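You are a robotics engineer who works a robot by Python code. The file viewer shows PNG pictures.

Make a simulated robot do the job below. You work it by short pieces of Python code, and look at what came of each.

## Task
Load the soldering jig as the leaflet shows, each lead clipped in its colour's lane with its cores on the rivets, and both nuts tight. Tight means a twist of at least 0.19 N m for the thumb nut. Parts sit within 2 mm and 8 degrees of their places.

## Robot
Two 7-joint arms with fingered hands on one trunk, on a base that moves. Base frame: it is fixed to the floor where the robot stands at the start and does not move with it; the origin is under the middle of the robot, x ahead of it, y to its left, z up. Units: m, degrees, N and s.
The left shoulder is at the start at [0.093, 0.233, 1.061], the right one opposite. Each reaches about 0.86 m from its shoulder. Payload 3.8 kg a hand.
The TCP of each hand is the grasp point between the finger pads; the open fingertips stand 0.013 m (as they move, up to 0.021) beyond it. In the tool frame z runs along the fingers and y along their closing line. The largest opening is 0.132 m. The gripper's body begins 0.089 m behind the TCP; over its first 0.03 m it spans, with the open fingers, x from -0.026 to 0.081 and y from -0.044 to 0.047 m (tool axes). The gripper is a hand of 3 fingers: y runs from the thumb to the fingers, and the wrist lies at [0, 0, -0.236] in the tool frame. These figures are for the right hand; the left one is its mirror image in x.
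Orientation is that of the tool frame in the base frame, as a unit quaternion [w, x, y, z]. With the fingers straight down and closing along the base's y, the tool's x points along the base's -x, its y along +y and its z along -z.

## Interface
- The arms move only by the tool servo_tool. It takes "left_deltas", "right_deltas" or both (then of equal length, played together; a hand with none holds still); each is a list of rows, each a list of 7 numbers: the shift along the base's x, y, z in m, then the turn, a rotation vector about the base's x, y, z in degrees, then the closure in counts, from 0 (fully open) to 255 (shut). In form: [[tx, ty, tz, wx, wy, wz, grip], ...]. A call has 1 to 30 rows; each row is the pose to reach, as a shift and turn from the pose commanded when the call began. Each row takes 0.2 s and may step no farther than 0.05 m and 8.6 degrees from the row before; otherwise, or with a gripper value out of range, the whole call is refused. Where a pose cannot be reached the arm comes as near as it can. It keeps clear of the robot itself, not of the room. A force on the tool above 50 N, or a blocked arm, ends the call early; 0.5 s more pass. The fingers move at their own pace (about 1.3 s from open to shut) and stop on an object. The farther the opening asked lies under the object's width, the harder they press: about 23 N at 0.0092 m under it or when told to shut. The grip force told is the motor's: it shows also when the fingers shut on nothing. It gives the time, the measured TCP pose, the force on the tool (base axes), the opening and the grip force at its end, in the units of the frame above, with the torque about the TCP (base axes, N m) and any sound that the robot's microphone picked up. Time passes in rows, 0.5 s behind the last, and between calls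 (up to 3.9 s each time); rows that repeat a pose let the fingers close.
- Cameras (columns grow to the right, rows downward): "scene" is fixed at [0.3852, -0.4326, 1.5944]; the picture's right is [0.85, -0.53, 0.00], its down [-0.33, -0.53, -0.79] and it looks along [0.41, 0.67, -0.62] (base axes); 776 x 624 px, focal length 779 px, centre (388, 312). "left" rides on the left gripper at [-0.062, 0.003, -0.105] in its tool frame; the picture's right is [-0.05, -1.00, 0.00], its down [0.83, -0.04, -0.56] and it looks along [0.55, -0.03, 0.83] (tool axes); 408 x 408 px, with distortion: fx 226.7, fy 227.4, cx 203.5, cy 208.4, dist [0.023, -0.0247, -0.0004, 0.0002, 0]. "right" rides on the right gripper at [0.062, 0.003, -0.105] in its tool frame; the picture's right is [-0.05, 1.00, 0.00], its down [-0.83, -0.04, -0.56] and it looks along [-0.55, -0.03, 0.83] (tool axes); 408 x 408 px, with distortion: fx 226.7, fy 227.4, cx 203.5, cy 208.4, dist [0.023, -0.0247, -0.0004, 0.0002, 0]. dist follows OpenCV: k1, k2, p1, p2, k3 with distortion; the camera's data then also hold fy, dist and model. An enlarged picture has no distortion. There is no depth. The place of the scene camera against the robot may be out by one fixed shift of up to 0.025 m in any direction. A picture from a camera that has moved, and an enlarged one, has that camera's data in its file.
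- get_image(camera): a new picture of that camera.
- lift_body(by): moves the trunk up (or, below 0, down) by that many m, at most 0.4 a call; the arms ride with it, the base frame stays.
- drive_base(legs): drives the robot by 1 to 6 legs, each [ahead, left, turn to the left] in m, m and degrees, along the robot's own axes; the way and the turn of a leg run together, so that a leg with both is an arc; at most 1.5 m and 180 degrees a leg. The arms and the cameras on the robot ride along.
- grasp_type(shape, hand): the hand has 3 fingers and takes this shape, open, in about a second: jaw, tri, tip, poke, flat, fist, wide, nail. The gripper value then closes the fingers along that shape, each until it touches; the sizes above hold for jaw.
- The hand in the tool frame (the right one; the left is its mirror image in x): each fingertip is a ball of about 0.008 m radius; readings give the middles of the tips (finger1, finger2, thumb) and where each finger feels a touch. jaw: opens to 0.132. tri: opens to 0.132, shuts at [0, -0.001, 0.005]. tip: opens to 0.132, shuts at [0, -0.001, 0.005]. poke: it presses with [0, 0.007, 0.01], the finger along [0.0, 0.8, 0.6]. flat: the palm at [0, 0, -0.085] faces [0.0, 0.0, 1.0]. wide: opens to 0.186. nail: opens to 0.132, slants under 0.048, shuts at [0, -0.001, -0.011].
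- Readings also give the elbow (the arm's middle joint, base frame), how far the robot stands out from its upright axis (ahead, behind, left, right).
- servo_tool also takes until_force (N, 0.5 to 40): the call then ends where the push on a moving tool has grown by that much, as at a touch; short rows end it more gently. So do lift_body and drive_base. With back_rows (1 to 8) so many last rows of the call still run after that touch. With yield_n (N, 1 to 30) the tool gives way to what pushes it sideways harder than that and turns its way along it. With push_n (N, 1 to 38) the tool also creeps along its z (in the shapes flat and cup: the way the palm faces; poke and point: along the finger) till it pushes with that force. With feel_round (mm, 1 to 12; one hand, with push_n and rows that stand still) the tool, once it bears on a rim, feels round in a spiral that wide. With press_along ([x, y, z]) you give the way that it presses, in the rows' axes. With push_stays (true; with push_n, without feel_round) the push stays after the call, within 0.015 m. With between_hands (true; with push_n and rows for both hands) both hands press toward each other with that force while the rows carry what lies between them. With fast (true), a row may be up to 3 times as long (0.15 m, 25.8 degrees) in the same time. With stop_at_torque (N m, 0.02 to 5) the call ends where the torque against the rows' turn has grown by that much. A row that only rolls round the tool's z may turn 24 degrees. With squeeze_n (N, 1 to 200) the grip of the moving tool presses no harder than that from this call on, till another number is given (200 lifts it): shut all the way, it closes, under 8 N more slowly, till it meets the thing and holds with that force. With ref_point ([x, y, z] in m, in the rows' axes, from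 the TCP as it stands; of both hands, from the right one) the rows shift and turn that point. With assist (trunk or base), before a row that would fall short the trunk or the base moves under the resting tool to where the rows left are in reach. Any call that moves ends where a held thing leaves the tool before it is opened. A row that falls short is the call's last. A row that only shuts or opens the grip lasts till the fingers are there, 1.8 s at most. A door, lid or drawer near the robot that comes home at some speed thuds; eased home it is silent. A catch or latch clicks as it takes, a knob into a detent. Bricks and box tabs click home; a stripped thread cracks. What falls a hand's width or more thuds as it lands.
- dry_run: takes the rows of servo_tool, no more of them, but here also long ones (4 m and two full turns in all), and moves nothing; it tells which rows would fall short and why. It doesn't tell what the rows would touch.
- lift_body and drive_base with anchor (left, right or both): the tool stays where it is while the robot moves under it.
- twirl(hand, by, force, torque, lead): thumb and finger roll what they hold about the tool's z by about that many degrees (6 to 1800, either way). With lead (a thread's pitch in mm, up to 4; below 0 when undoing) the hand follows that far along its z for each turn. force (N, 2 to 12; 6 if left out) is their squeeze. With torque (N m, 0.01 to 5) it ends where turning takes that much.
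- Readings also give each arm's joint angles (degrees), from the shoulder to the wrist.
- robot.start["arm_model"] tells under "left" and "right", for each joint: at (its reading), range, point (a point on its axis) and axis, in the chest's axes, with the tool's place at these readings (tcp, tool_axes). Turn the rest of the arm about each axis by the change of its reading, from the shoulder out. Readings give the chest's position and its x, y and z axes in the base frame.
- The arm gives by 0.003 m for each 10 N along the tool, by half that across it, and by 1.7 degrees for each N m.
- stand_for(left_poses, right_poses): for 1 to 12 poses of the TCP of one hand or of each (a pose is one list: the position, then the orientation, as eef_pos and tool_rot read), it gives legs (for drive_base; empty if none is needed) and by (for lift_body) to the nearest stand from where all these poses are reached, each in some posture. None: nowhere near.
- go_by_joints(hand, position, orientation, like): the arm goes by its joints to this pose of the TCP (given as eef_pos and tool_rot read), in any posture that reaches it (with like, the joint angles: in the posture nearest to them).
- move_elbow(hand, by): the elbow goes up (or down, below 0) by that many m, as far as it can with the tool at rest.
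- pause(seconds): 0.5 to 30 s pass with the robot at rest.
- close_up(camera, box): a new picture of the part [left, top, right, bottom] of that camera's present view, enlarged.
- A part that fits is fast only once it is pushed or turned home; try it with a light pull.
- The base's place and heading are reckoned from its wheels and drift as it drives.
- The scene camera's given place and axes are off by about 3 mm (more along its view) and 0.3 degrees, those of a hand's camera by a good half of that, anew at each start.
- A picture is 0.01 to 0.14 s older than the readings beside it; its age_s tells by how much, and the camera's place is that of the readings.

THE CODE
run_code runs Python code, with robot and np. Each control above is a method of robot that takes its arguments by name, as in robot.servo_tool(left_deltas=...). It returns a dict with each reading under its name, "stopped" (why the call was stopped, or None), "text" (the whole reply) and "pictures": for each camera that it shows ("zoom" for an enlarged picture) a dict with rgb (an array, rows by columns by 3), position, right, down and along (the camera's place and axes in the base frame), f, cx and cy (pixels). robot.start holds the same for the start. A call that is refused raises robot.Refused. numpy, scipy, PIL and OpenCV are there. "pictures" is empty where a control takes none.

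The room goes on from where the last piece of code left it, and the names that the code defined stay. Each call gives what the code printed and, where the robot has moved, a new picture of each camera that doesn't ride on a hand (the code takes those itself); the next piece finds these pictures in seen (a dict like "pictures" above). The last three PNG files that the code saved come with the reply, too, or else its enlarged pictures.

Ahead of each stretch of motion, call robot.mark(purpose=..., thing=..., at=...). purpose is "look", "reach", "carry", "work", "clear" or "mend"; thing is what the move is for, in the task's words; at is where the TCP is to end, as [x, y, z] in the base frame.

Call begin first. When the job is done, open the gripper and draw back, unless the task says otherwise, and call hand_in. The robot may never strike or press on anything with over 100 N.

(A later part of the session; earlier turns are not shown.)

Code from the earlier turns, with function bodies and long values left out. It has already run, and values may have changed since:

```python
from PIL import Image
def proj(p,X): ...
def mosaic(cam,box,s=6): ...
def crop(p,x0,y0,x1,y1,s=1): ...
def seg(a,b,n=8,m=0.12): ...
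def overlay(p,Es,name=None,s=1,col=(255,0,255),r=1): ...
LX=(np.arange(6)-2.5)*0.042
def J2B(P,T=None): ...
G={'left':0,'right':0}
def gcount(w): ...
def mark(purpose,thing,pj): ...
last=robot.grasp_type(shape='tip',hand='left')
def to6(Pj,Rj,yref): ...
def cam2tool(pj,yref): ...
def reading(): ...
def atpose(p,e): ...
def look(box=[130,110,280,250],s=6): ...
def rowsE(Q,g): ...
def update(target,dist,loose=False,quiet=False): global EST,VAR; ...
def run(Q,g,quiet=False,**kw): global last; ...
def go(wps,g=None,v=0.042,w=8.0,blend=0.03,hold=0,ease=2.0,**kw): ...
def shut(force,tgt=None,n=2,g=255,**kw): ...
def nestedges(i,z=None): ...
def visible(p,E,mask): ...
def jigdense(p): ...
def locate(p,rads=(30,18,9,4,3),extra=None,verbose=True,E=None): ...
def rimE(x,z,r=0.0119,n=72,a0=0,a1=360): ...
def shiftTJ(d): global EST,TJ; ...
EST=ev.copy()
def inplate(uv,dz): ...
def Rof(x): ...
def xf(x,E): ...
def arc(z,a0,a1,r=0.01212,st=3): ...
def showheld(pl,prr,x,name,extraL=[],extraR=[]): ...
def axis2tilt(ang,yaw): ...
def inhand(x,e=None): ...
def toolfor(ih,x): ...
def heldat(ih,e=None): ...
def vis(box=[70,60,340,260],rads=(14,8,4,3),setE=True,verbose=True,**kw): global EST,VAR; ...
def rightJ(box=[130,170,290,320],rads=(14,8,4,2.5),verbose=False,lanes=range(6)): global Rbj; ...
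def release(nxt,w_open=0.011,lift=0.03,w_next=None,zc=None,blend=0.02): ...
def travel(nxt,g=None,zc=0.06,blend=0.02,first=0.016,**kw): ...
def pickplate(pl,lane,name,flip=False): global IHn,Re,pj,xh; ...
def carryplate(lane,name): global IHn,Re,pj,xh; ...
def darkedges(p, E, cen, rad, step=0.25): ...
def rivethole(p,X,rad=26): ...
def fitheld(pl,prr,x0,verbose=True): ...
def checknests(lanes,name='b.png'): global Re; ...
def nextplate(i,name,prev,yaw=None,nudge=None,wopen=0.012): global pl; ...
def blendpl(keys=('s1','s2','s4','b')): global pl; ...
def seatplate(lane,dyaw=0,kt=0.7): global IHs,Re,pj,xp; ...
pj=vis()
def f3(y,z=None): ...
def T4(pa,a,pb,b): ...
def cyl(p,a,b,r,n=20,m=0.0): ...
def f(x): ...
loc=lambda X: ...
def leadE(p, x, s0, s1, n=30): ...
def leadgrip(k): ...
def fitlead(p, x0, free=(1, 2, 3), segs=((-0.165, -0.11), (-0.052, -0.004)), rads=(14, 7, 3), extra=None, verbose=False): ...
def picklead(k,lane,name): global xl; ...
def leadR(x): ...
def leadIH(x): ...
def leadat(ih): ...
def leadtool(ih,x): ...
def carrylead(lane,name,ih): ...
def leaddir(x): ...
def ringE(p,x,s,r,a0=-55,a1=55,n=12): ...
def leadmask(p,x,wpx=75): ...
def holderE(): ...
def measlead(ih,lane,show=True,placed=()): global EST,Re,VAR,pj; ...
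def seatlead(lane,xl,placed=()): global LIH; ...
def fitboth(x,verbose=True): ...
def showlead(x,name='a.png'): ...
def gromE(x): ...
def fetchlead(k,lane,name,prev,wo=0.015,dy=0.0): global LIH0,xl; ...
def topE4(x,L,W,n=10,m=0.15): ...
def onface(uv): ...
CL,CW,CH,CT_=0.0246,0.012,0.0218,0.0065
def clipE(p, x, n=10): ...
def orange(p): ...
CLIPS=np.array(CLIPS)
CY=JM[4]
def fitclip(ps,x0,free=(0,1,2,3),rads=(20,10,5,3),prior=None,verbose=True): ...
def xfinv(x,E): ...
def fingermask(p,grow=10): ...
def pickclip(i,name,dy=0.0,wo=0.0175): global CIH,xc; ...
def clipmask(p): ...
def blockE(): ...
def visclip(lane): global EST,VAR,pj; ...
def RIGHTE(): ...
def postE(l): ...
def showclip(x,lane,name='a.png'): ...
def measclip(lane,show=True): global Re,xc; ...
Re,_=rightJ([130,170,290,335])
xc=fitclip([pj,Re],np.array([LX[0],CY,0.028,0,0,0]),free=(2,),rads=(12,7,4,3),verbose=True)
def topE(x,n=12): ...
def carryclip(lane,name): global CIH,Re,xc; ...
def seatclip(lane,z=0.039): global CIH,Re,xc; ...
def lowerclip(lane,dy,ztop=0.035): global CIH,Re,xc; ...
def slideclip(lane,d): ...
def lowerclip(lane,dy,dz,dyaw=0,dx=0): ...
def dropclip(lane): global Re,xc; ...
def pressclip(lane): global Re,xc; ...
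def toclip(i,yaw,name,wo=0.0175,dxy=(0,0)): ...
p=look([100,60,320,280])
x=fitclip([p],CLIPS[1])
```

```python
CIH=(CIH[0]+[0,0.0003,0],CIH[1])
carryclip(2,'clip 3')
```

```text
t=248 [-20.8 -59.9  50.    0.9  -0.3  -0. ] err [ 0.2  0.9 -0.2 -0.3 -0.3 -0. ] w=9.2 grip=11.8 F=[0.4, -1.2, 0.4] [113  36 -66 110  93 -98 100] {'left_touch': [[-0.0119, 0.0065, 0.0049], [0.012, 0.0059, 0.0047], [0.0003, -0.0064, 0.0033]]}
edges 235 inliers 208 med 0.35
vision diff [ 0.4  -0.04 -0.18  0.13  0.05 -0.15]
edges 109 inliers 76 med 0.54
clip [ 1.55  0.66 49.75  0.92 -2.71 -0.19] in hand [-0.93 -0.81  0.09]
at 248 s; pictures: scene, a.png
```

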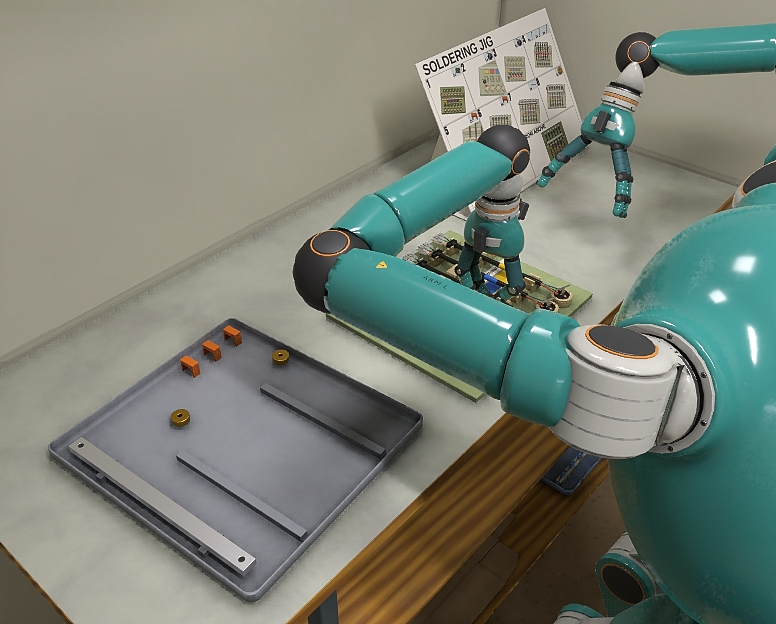

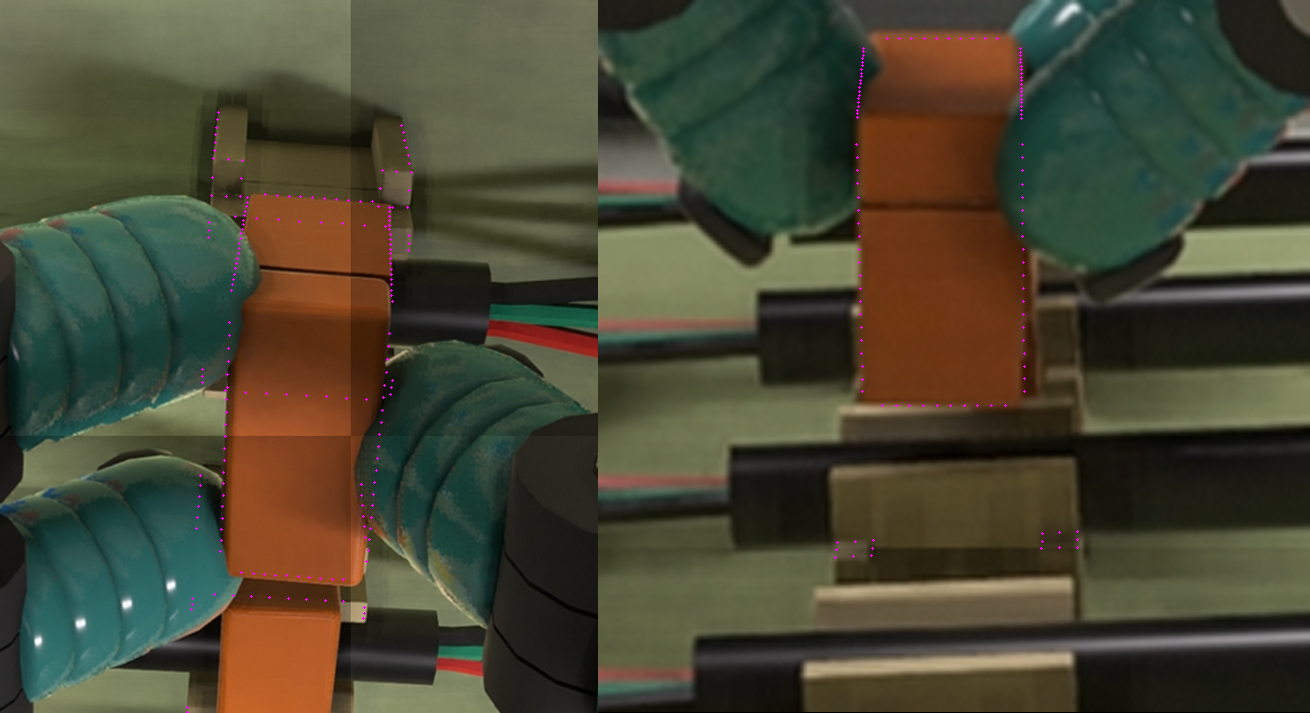

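```python
def seatclip(lane,z=0.0385,by=-0.0005):
    global xc,Re,CIH
    x=xc.copy(); x[5]*=0.3; CIH=inhand(x)
    go([toolfor(CIH,(LX[lane],CY+by,0.0445,0)),toolfor(CIH,(LX[lane],CY+by,z,0))],v=0.003,w=1.5,blend=0.002)
    return measclip(lane)
xc[0]-=0.0002; xc[2]-=0.0004; xc[3]-=0.4
foot=seatclip(2)
```

```text
t=250 [-21.8 -61.2  38.9   0.5   2.5  -0.1] err [-0.6 -0.5 -0.8 -0.1  0.1  0.1] w=9.2 grip=11.8 F=[0.0, -0.2, 0.2] [112  36 -67 113  89 -97 102] {'left_touch': [[-0.0109, 0.006, 0.0053], [0.0119, 0.0054, 0.0049], [-0.0003, -0.0059, 0.0034]]}
edges 226 inliers 200 med 0.41
vision diff [-0.3  -0.04 -0.01  0.04  0.13 -0.1 ]
clip [-0.2  -0.54 38.52  1.15 -1.05 -0.08] foot [-0.17 -0.94 16.73]
at 250 s; pictures: scene, a.png
```

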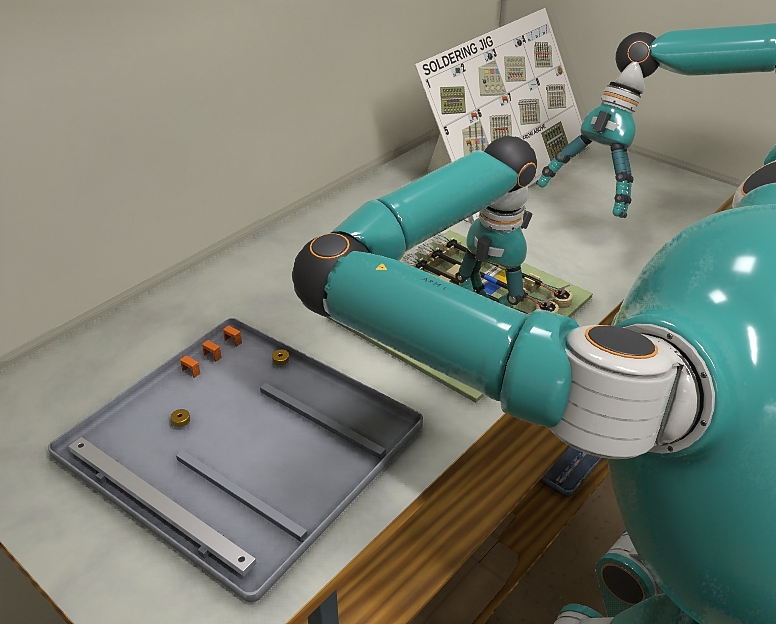

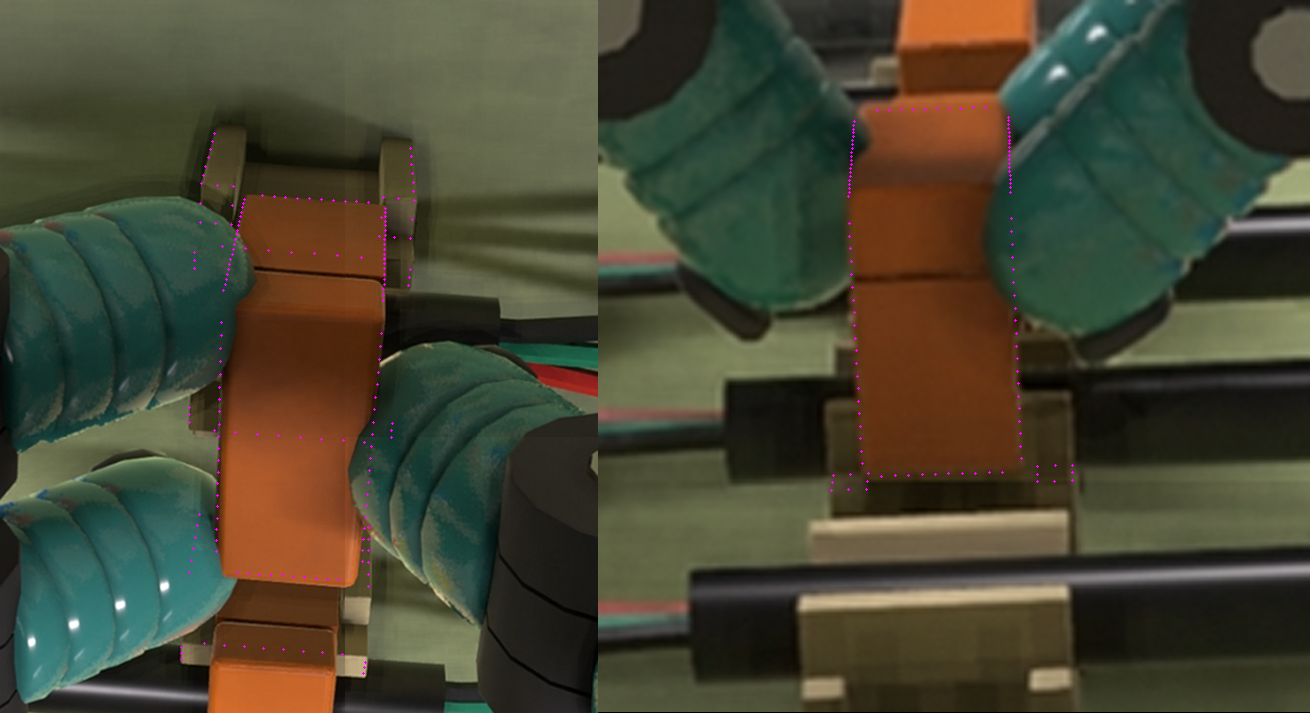

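```python
foot=lowerclip(2,0.00085,-0.0032,-0.7,0.0001)
```

```text
t=251 [-21.9 -60.4  35.9  -0.1   2.6  -0.2] err [ 0.6 -0.7  1.6  0.1 -0.1  0.1] w=8.8 grip=11.9 F=[-1.0, -0.2, 2.7] [112  36 -67 113  89 -97 101] {'left_touch': [[-0.0112, 0.0064, 0.0051], [0.0116, 0.0054, 0.0043], [-0.0004, -0.0056, 0.004]]}
edges 221 inliers 198 med 0.36
vision diff [-0.08 -0.71  1.65  0.19  0.02 -0.12]
clip [-0.24 -0.36 37.24  0.46 -1.77 -0.15] foot [-0.18 -1.04 15.45]
at 251 s; pictures: scene, a.png
```

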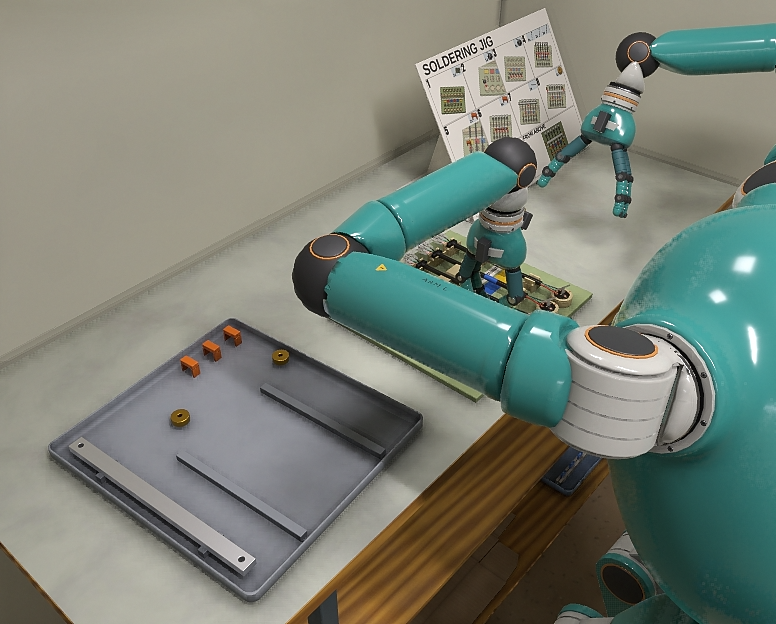

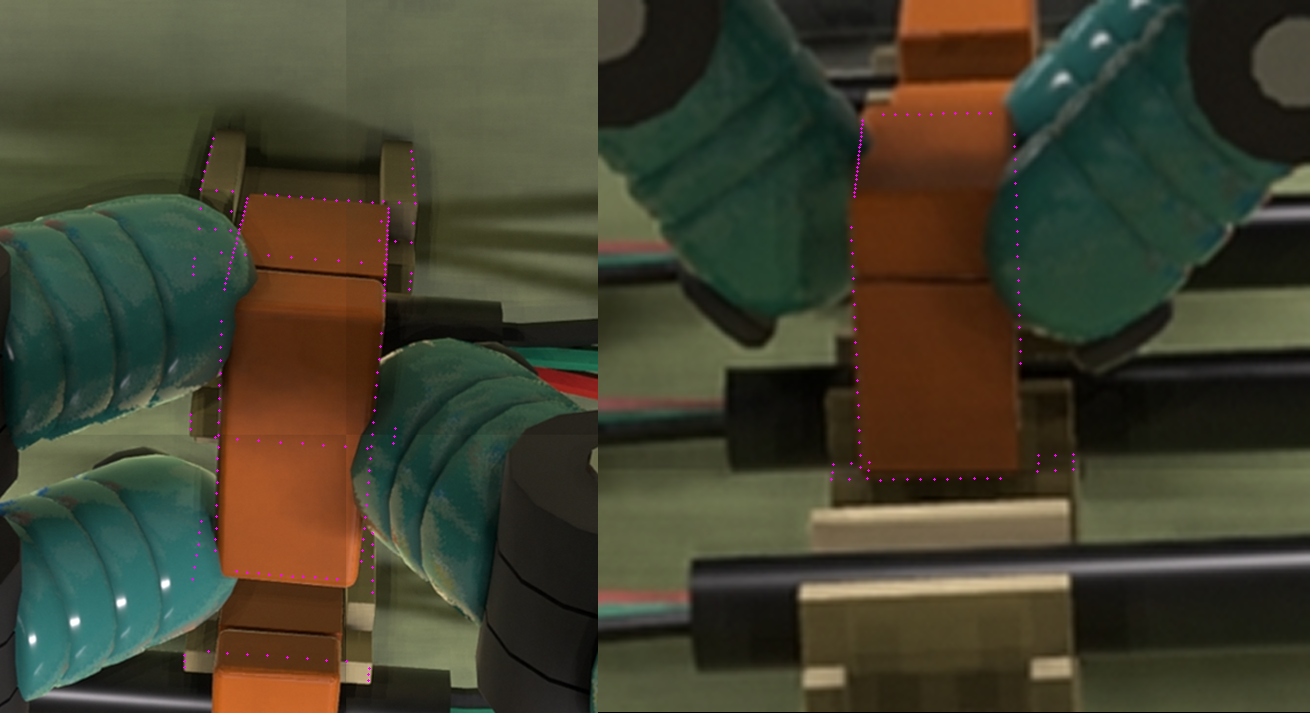

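```python
def edgepose(lane,ye,ze,t):
    x=np.array([LX[lane],0,0,0,t,0.]); o=Rof(x)@np.array([0,CW/2,-CH]); x[1]=CY+0.0065+ye-o[1]; x[2]=0.0155+ze-o[2]
    return toolfor(CIH,x)
SEQ=[(-0.0006,-0.0008,-7),(0.0002,-0.0009,-7),(0.0006,-0.001,-6),(0.0006,-0.0015,-3.5),(0.0003,-0.0021,-1),(-0.0003,-0.0025,0)]
xf_=np.array([LX[2]-0.0002,CY-0.00054,0.03852,0.9,-1.05,-0.08]); ef_=np.array([-0.0221,-0.06124,0.03889,0.54,2.63,-0.2]); CIH=inhand(xf_,ef_)
EST[2]=0.0359
Q=np.array([edgepose(2,*s) for s in [(-0.0015,0.0002,-2),(-0.0014,-0.0002,-4.5)]+SEQ]); print(np.round(Q*[1000,1000,1000,1,1,1],1))
mark('mend','clip 3',Q[-1]); run(Q,G['left']); foot=measclip(2)
```

```text
[[-21.9 -60.9  38.1  -0.4   1.7  -0.2]
 [-21.9 -59.8  37.8  -0.4  -0.8  -0.2]
 [-21.9 -58.   37.4  -0.4  -3.3  -0.2]
 [-21.9 -57.2  37.3  -0.4  -3.3  -0.2]
 [-21.9 -57.2  37.1  -0.4  -2.3  -0.2]
 [-21.9 -58.2  36.5  -0.4   0.2  -0.2]
 [-21.9 -59.5  35.7  -0.4   2.7  -0.2]
 [-21.9 -60.5  35.2  -0.4   3.7  -0.2]]
t=253 [-21.8 -60.5  35.3  -0.5   3.7  -0.1] err [ 0.8  0.1  1.3 -0.4  0.1  0.2] w=8.6 grip=11.9 F=[2.3, -1.7, 3.2] [113  36 -68 114  88 -96 101] {'left_touch': [[-0.0107, 0.0057, 0.0054], [0.012, 0.0057, 0.0049], [0.0002, -0.006, 0.004]]}
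edges 223 inliers 206 med 0.36
vision diff [ 0.51 -0.09  1.48 -0.1   0.07 -0.05]
clip [-0.41 -0.35 35.57 -0.39  1.82  0.03] foot [-0.42  0.35 13.78]
at 253 s; pictures: scene, a.png
```

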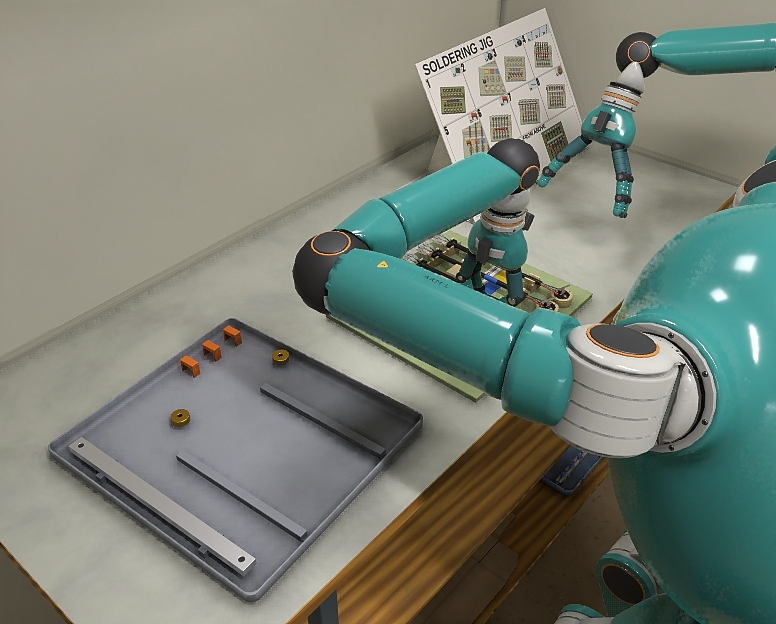

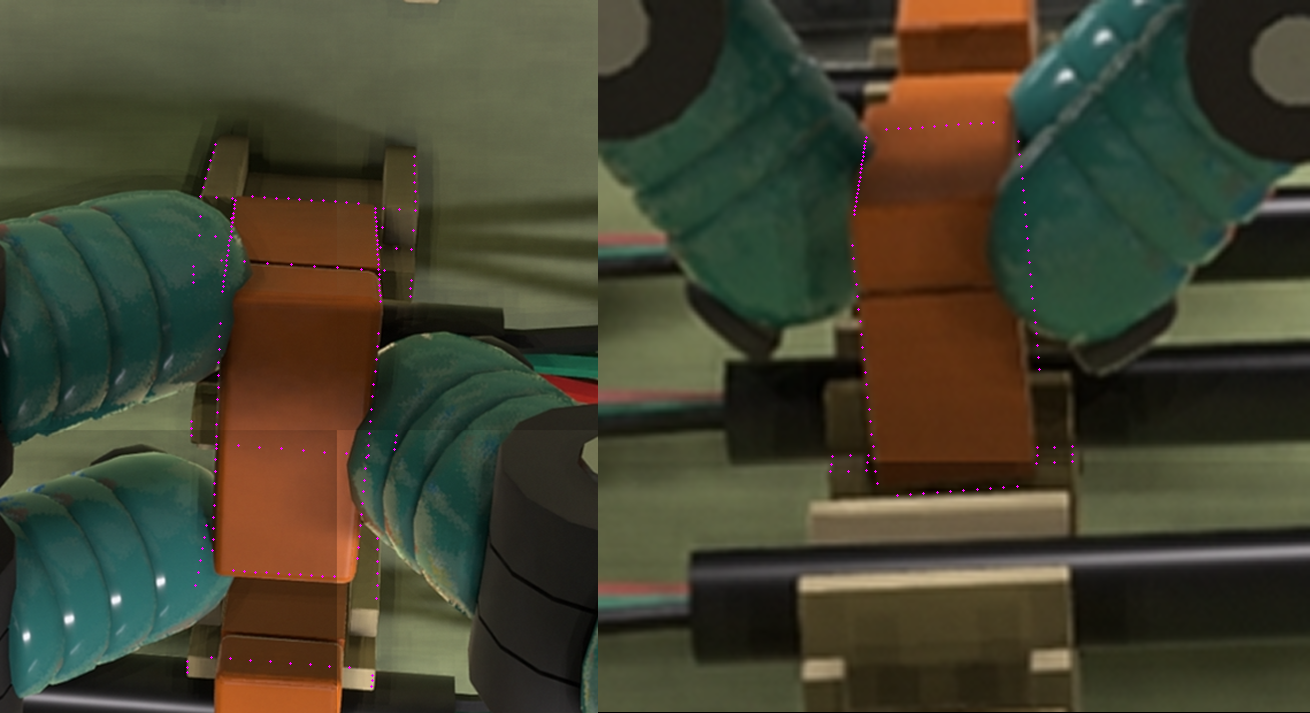

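```python
print(last['left_moment'])
x6=fitclip([pj,Re],xc,free=range(6),rads=(7,4,3),prior=[.002,.002,.002,1,2,4]); print(np.round((x6-[LX[2],CY,0,0,0,0])*[1000,1000,1000,1,1,1],2))
for sx in (1,-1): print(sx,np.round((xf(x6,np.array([[sx*0.0115,0.006,-CH],[sx*0.0115,-0.006,-CH]]))-[LX[2],CY,0])*1000,2))
uv=proj(pj,np.array([LX[2],CY,0.022])).astype(int); c=crop(pj,uv[0]-150,uv[1]-200,uv[0]+150,uv[1]+300,2.4)
Image.fromarray(np.clip(c['rgb'].astype(float)*1.8,0,255).astype(np.uint8)).save('a.png')
X=np.array([LX[2]+0.011,CY,0.022]); uv=proj(Re,X).astype(int); hw=int(0.02*Re['f']/np.linalg.norm(X-Re['position'])); c=crop(Re,uv[0]-hw,uv[1]-hw,uv[0]+hw,uv[1]+hw,450/hw)
Image.fromarray(np.clip(c['rgb'].astype(float)*1.8,0,255).astype(np.uint8)).rotate(180).save('b.png')
```

```text
[0.01, 0.05, 0.0]
edges 109 inliers 89 med 0.43
[-0.46 -0.36 35.53 -0.47  1.91 -0.12]
1 [[11.13  6.27 13.96]
 [11.03 -5.72 13.56]]
-1 [[-11.87   6.46  13.92]
 [-11.97  -5.53  13.52]]
at 253 s; pictures: a.png, b.png
```

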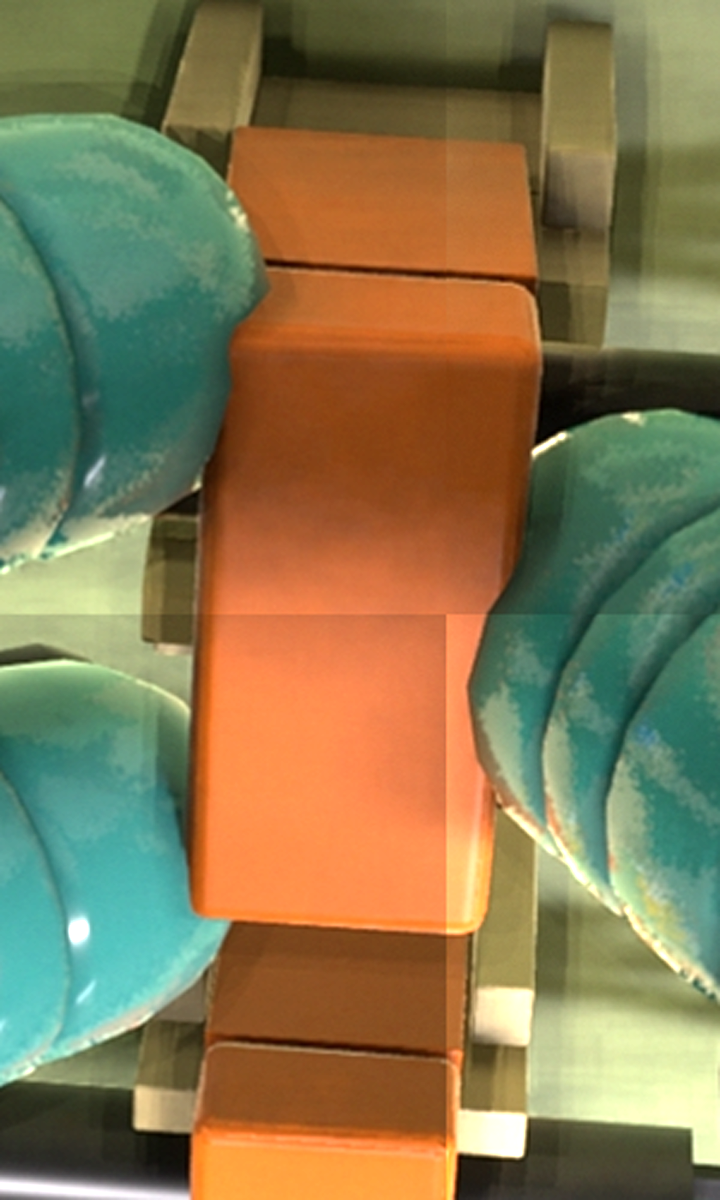

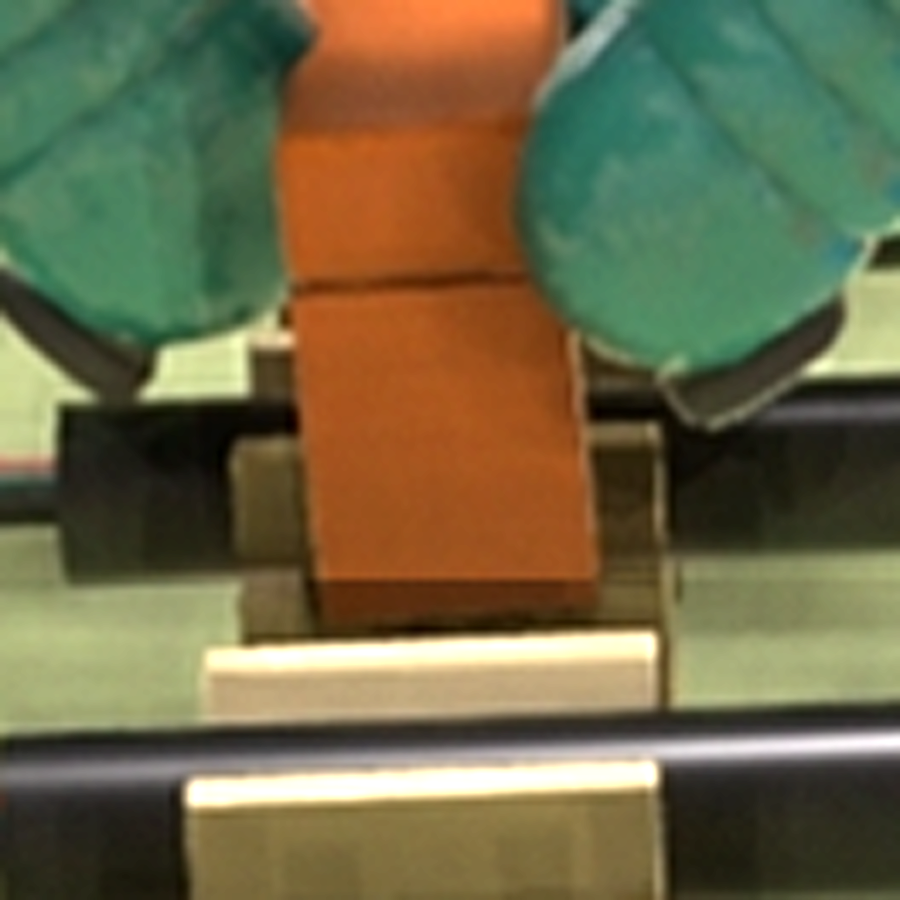

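```python
r=robot.pause(seconds=1.0); print({k:r[k] for k in r if k.startswith('left') and ('force' in k or 'moment' in k or 'touch' in k or 'tips' in k)})
RJ=np.array([J2B(np.eye(3)[i])-J2B(np.zeros(3)) for i in range(3)]); print(np.round(RJ,3))
print(RJ@np.array(r.get('left_mean force',r['left_force'])), RJ@np.array(r['left_moment']))
```

```text
{'left_force': [1.6, -1.1, 3.4], 'left_mean force': [0.96, -1.14, 3.42], 'left_moment': [0.02, 0.04, 0.0], 'left_grasp_force': 12.3, 'left_fingertips': [[-0.0121, 0.011, 0.0052], [0.0114, 0.0112, 0.0056], [0.0005, -0.0128, 0.0031]], 'left_touch': [[-0.0107, 0.0058, 0.0047], [0.0114, 0.0059, 0.0049], [0.0004, -0.006, 0.0036]]}
[[ 0.964  0.264  0.   ]
 [-0.264  0.964  0.   ]
 [ 0.     0.     1.   ]]
[ 0.6247 -1.3531  3.42  ] [0.0299 0.0333 0.    ]
at 254 s; pictures: scene
```

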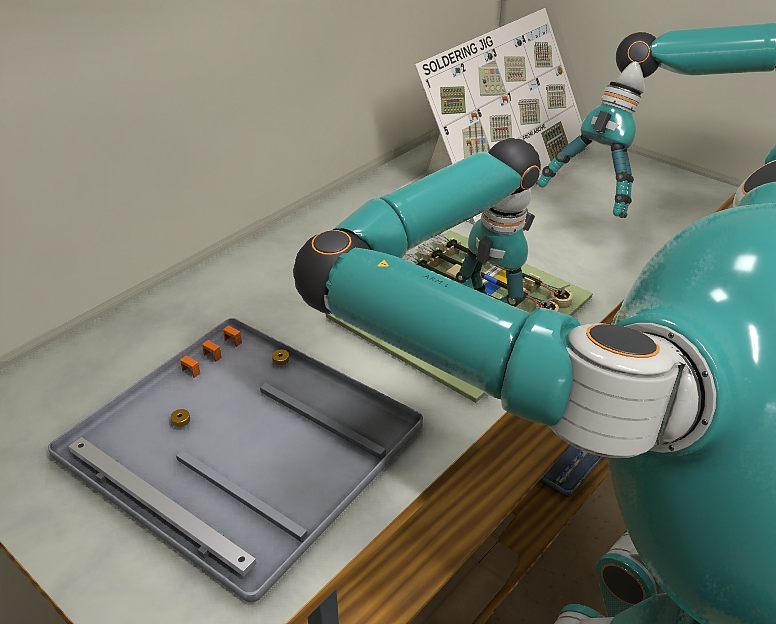

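```python
mark('mend','clip 3',EST+[0,-0.0004,-0.0012,0.7,-1.5,0])
run([EST+[0,-0.0004*s,dz,0.7*s,-1.5*s,0] for s,dz in [(0.3,0.0006),(0.7,0.0008),(1,0.0006),(1,0.0003)]],G['left']); foot=measclip(2)
```

```text
t=255 [-21.2 -60.9  37.1   0.1   2.3  -0.1] err [ 0.6  0.3 -0.5 -0.2  0.1  0.3] w=8.5 grip=11.9 F=[1.4, -0.6, 2.8] [112  35 -68 113  89 -96 101] {'left_touch': [[-0.0109, 0.0054, 0.0052], [0.0124, 0.0063, 0.0048], [0.0007, -0.0054, 0.0037]]}
edges 220 inliers 198 med 0.37
vision diff [ 0.13  0.02 -0.16  0.07  0.27  0.07]
clip [-0.3  -0.9  35.43  0.2   2.91  0.13] foot [-0.35  0.21 13.66]
at 255 s; pictures: scene, a.png
```

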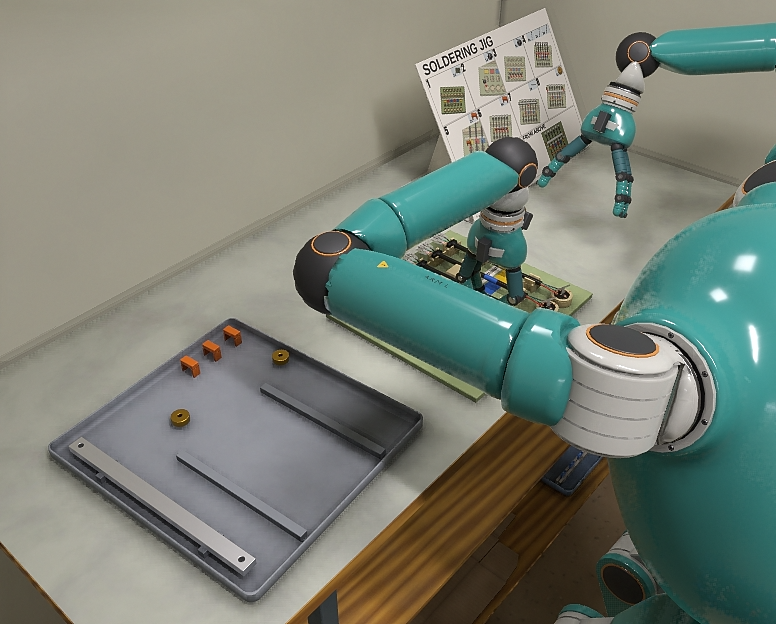

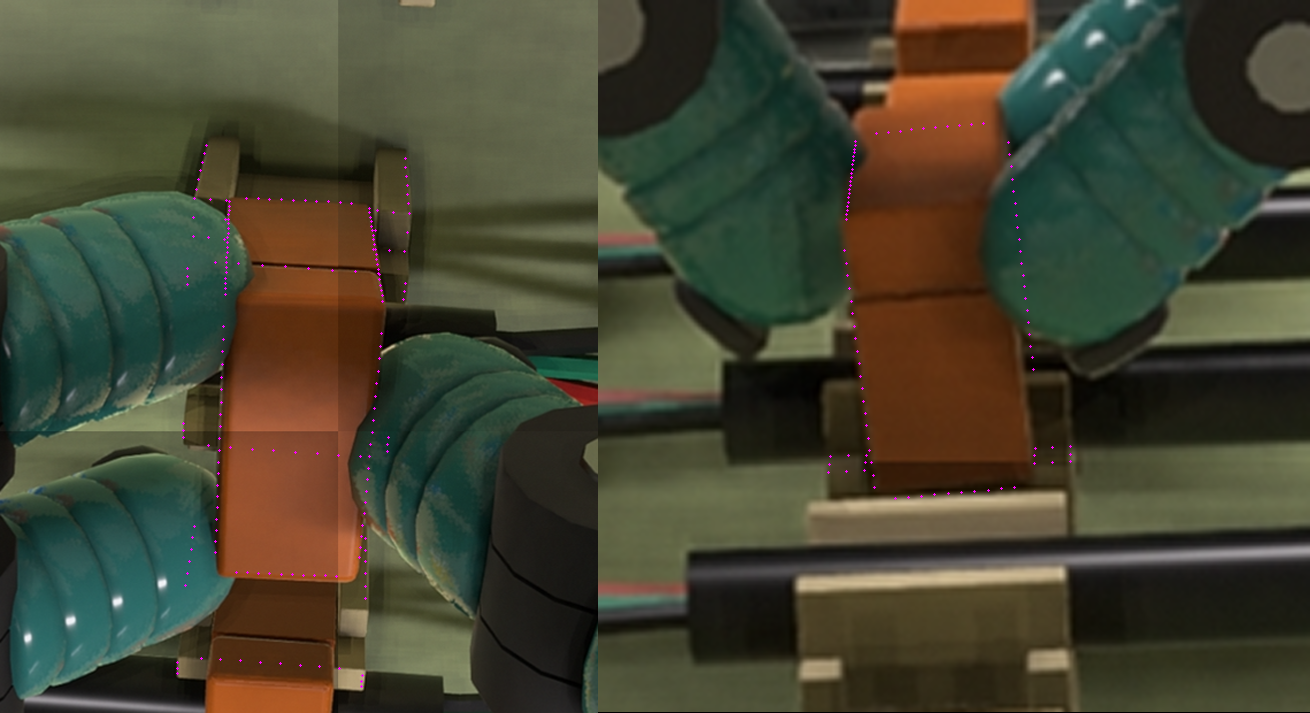

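```python
x6=xc.copy(); x6[5]=3.3; x6[2]+=0.0007; x6[0]+=0.0012
x6=fitclip([pj,Re],x6,free=range(6),rads=(5,4,3),prior=[.002,.002,.002,1,2,2]); print(np.round((x6-[LX[2],CY,0,0,0,0])*[1000,1000,1000,1,1,1],2))
for sx in (1,-1): print(sx,np.round((xf(x6,np.array([[sx*0.0115,0.006,-CH],[sx*0.0115,-0.006,-CH]]))-[LX[2],CY,0])*1000,2))
uv=proj(pj,np.array([LX[2],CY,0.022])).astype(int); c=crop(pj,uv[0]-150,uv[1]-200,uv[0]+150,uv[1]+300,2.4); c['rgb']=np.clip(c['rgb'].astype(float)*1.6,0,255).astype(np.uint8)
farposts=np.vstack([seg((LX[2]-0.0124,CY+s*y,0.0159),(LX[2]-0.0089,CY+s*y,0.0159),6,0.0) for s in (-1,1) for y in (0.0065,0.0097)])
farfoot=xf(x6,np.vstack([seg((-0.0123,s*0.006,-CH),(-0.0093,s*0.006,-CH),6,0) for s in (-1,1)]))
overlay(c,[clipE(c,x6),farposts,farfoot,postE(2)],'a.png',r=1)
X=np.array([LX[2],CY,0.027]); uv=proj(Re,X).astype(int); hw=int(0.022*Re['f']/np.linalg.norm(X-Re['position'])); c=crop(Re,uv[0]-hw,uv[1]-hw,uv[0]+hw,uv[1]+hw,450/hw); c['rgb']=np.clip(c['rgb'].astype(float)*1.6,0,255).astype(np.uint8)
overlay(c,[clipE(c,x6),postE(2)],r=1).rotate(180).save('b.png')
Image.fromarray(mosaic('scene',[460,255,530,315],10)['rgb']).save('c.png')
```

```text
edges 112 inliers 94 med 0.41
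[-1.11 -0.9  35.04  0.1   2.97 -2.1 ]
1 [[11.17  6.23 14.01]
 [11.2  -5.75 13.39]]
-1 [[-11.82   6.21  13.17]
 [-11.79  -5.77  12.55]]
at 255 s; pictures: a.png, b.png, c.png
```

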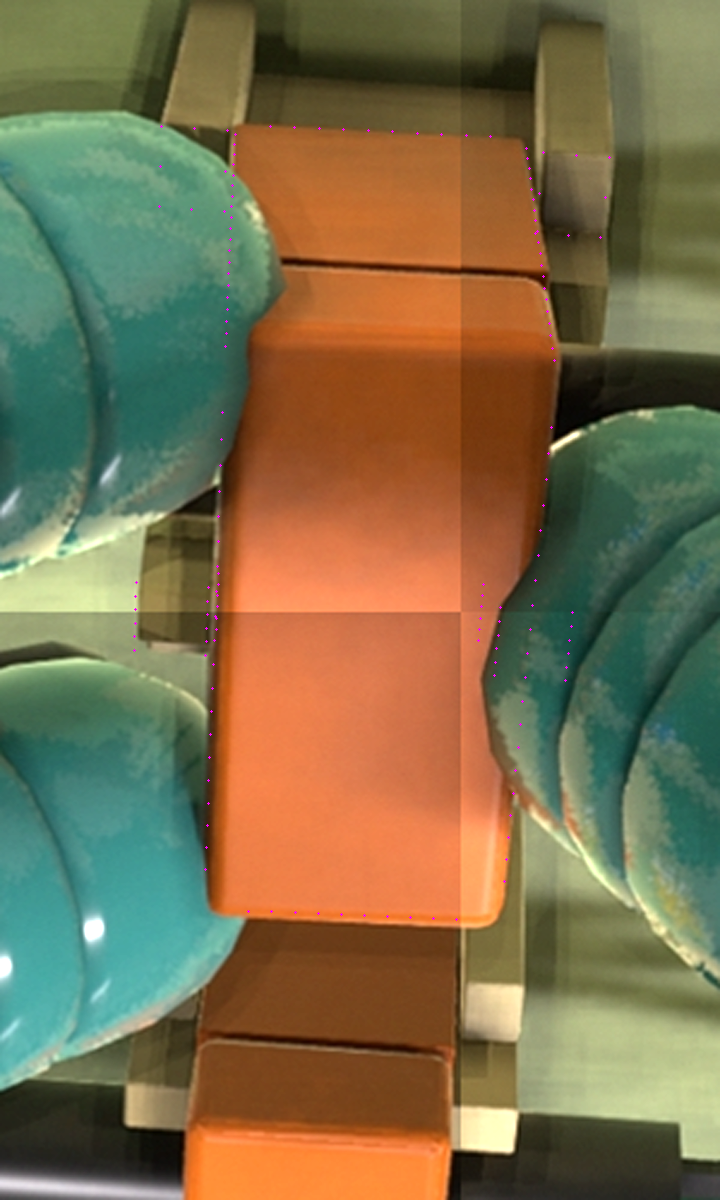

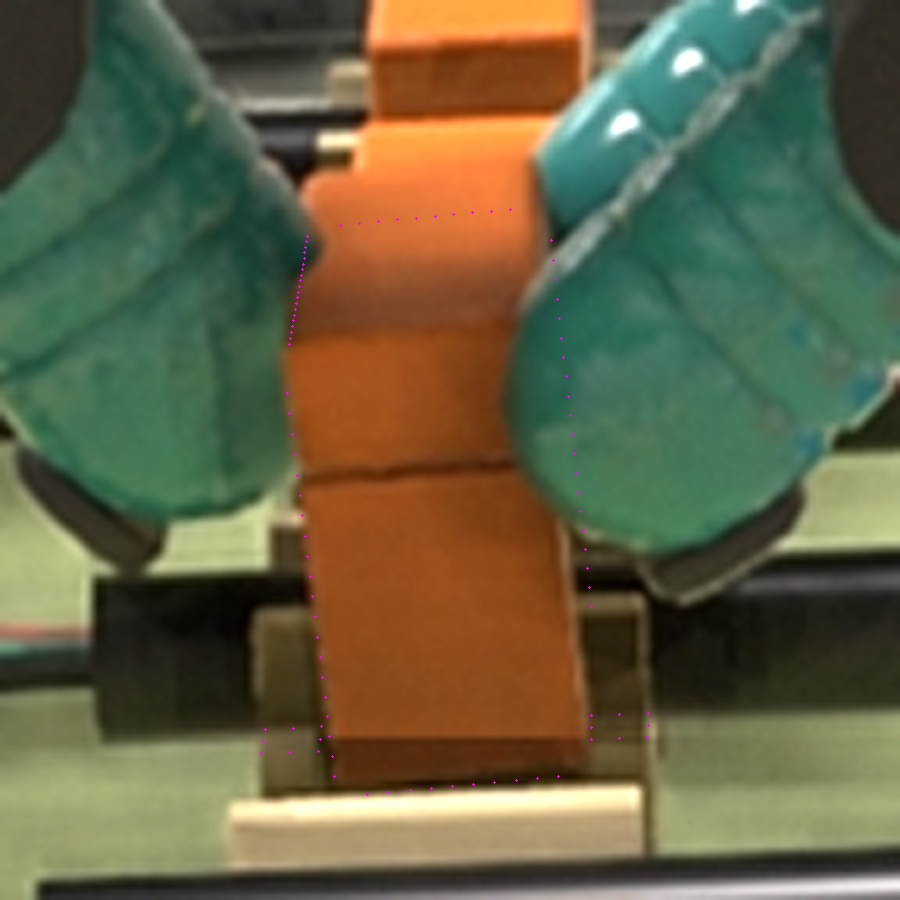

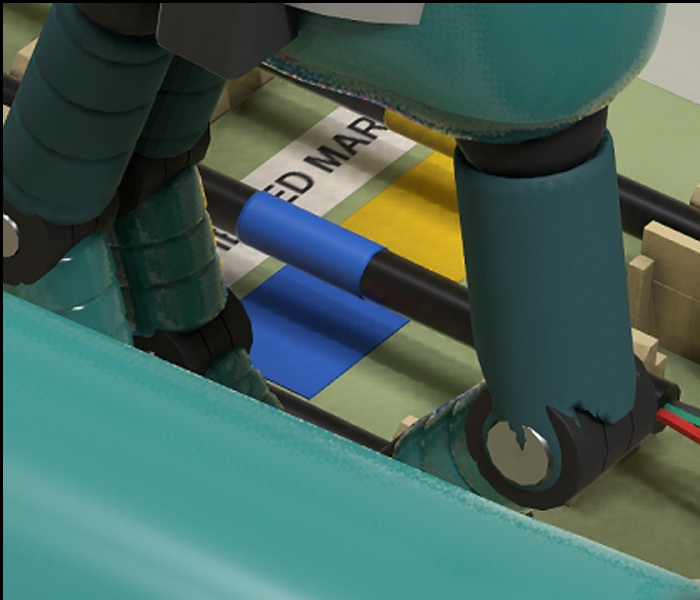

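```python
mark('mend','clip 3',EST+[0,0.0003,0,0,0,0])
run([EST+[-0.0002*s,0.0004*s,dz,0,0,0] for s,dz in [(0.3,0.0005),(0.7,0.001),(1,0.0013)]],G['left']); foot=measclip(2)
r=last; print(RJ@np.array(r['left_force']))
```

```text
t=256 [-21.3 -60.5  38.2   0.1   2.5   0. ] err [-0.  -0.1 -0.1 -0.2 -0.3  0.1] w=8.5 grip=11.5 F=[-0.2, -0.3, 1.0] [112  36 -68 113  89 -96 101] {'left_touch': [[-0.0111, 0.0053, 0.0054], [0.0126, 0.0063, 0.0049], [-0.0005, -0.006, 0.0045]]}
edges 221 inliers 200 med 0.4
vision diff [-0.31  0.19 -0.79  0.05 -0.13 -0.17]
clip [-0.26 -0.3  36.49  0.29  1.39 -0.02] foot [-0.26  0.23 14.7 ]
[-0.2722 -0.2365  1.    ]
at 256 s; pictures: scene, a.png
```

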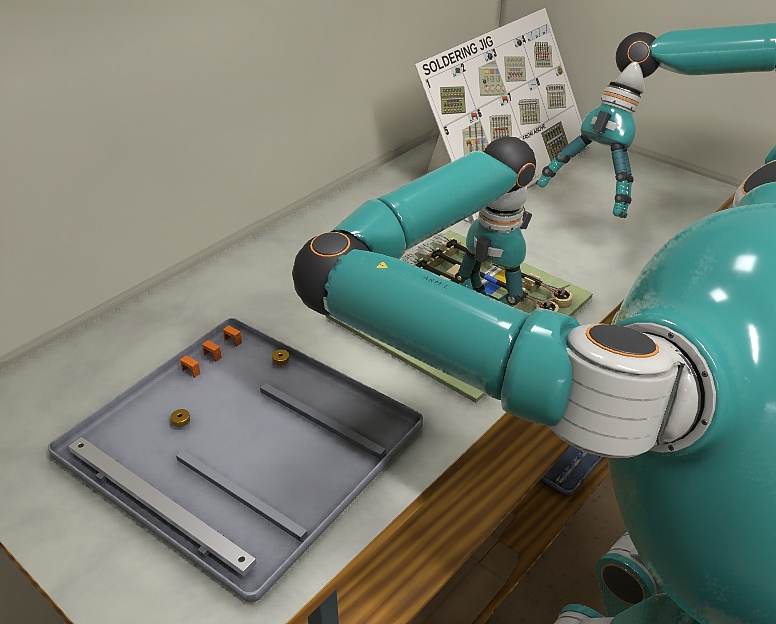

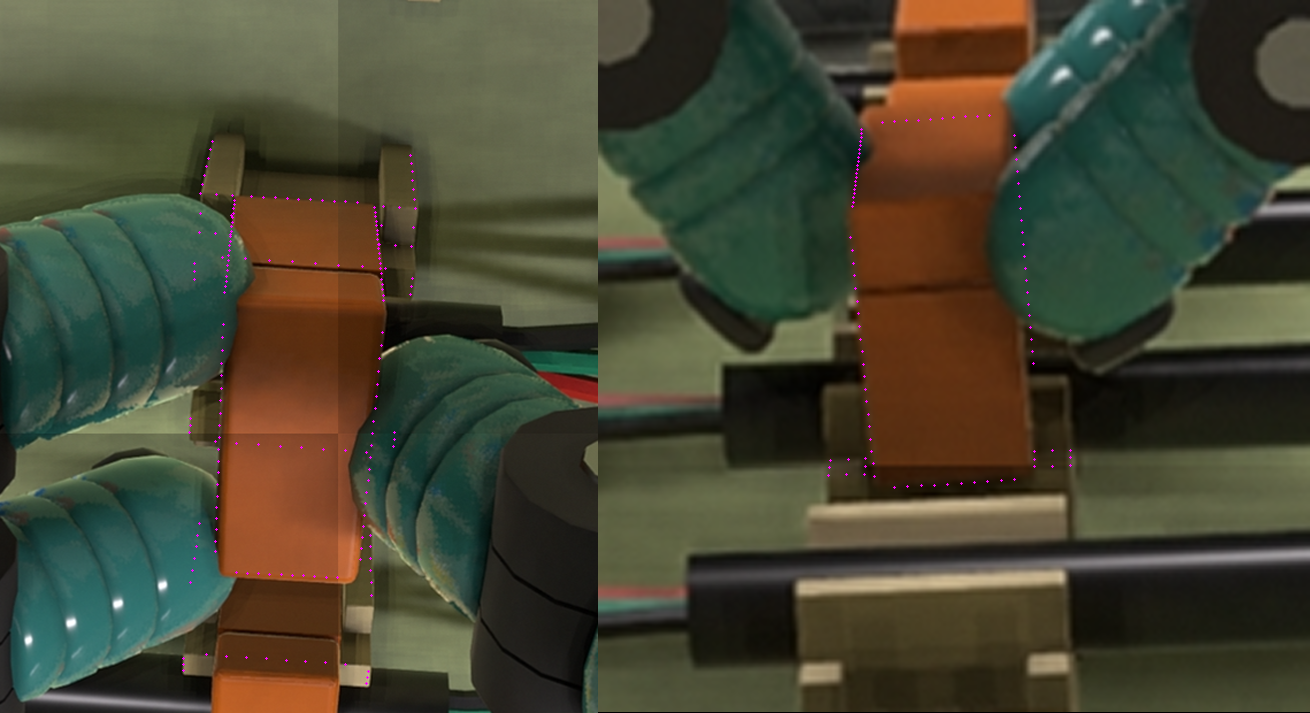

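```python
mark('mend','clip 3',EST+[0,-0.0003,-0.002,1,0,0])
run([EST+[0,dy,dz,dw,0,0] for dy,dz,dw in [(-0.0002,0.0003,0.7),(-0.0004,0.0002,1.5),(-0.0004,-0.0002,1.9),(-0.0003,-0.0008,1.5),(-0.0003,-0.0014,1.1)]],G['left']); foot=measclip(2)
r=last; print(RJ@np.array(r['left_force']))
```

```text
t=257 [-21.6 -60.6  36.    1.3   2.3  -0.1] err [-0.4  0.5 -0.4  0.1 -0.1  0.3] w=8.4 grip=11.7 F=[0.5, -0.2, -0.3] [112  36 -68 113  89 -96 102] {'left_touch': [[-0.0108, 0.0052, 0.0051], [0.0126, 0.0069, 0.0057], [0.0, -0.0076, 0.0035]]}
edges 215 inliers 192 med 0.4
vision diff [-0.2  -0.03 -0.29  0.25 -0.02  0.01]
clip [ 0.11 -0.35 35.52  1.5   0.68 -0.02] foot [ 0.11 -0.1  13.72]
[ 0.4294 -0.325  -0.3   ]
at 257 s; pictures: scene, a.png
```

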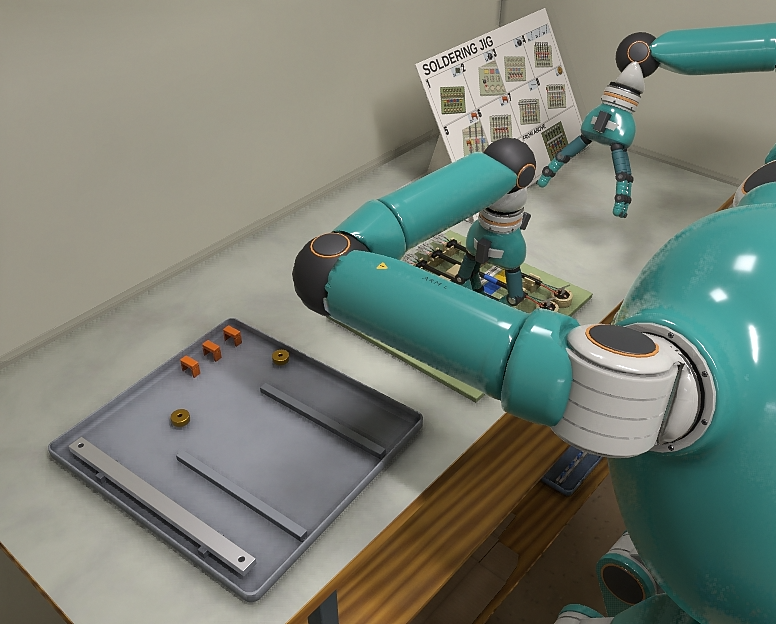

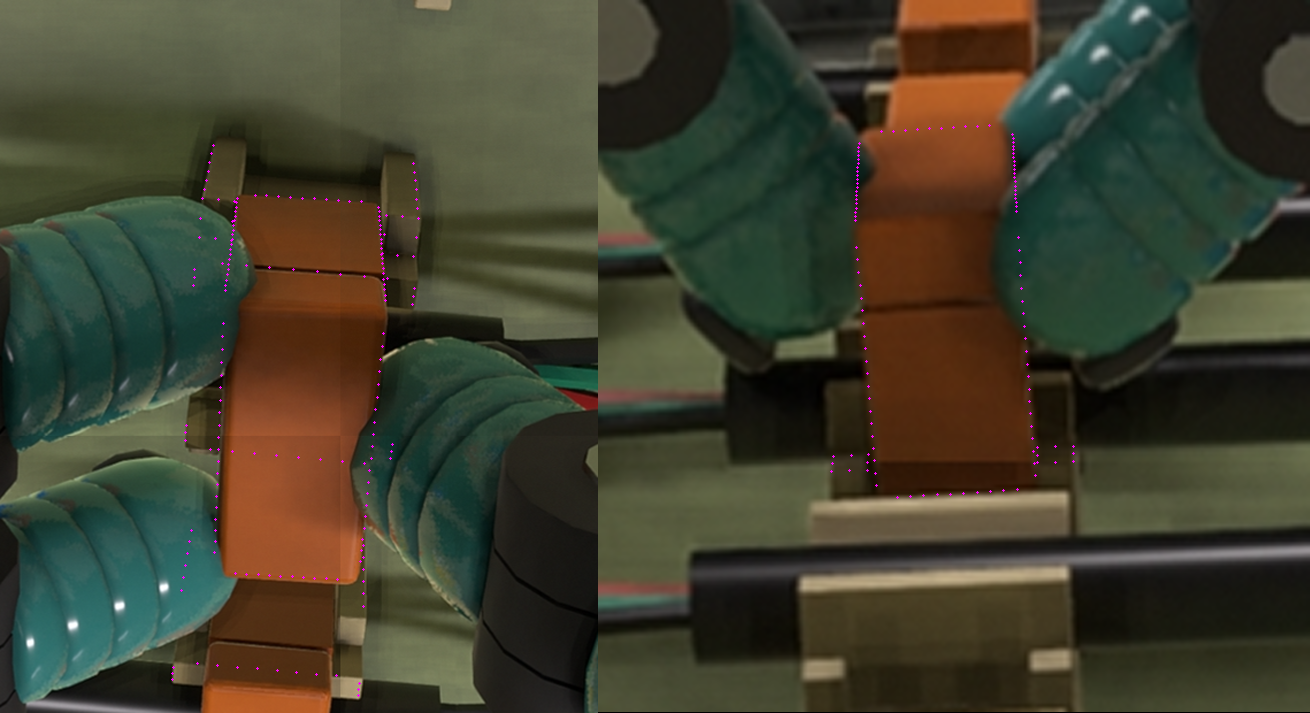

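```python
if dropclip(2): pressclip(2)
```

```text
t=259 [-21.  -61.8  45.6  -0.1  -0.    0.1] err [ 0.3  0.4  0.4 -0.2 -0.   0.2] w=15.9 grip=0.0 F=[-1.6, -0.6, -0.5] [113  35 -67 111  92 -97 100] {}
edges 241 inliers 210 med 0.42
vision diff [-0.12 -0.07 -0.28 -0.01  0.09 -0.01]
edges 82 inliers 50 med 0.62
[ 0.   -0.23 28.4   1.28  0.    0.  ]
heard snap [-1.2, 0.1, 12.2] False
edges 224 inliers 203 med 0.38
vision diff [-0.03  1.08  0.55  0.12  0.12 -0.16]
[-21.  -61.4  40.3]
at 261 s; pictures: scene, a.png, b.png
```

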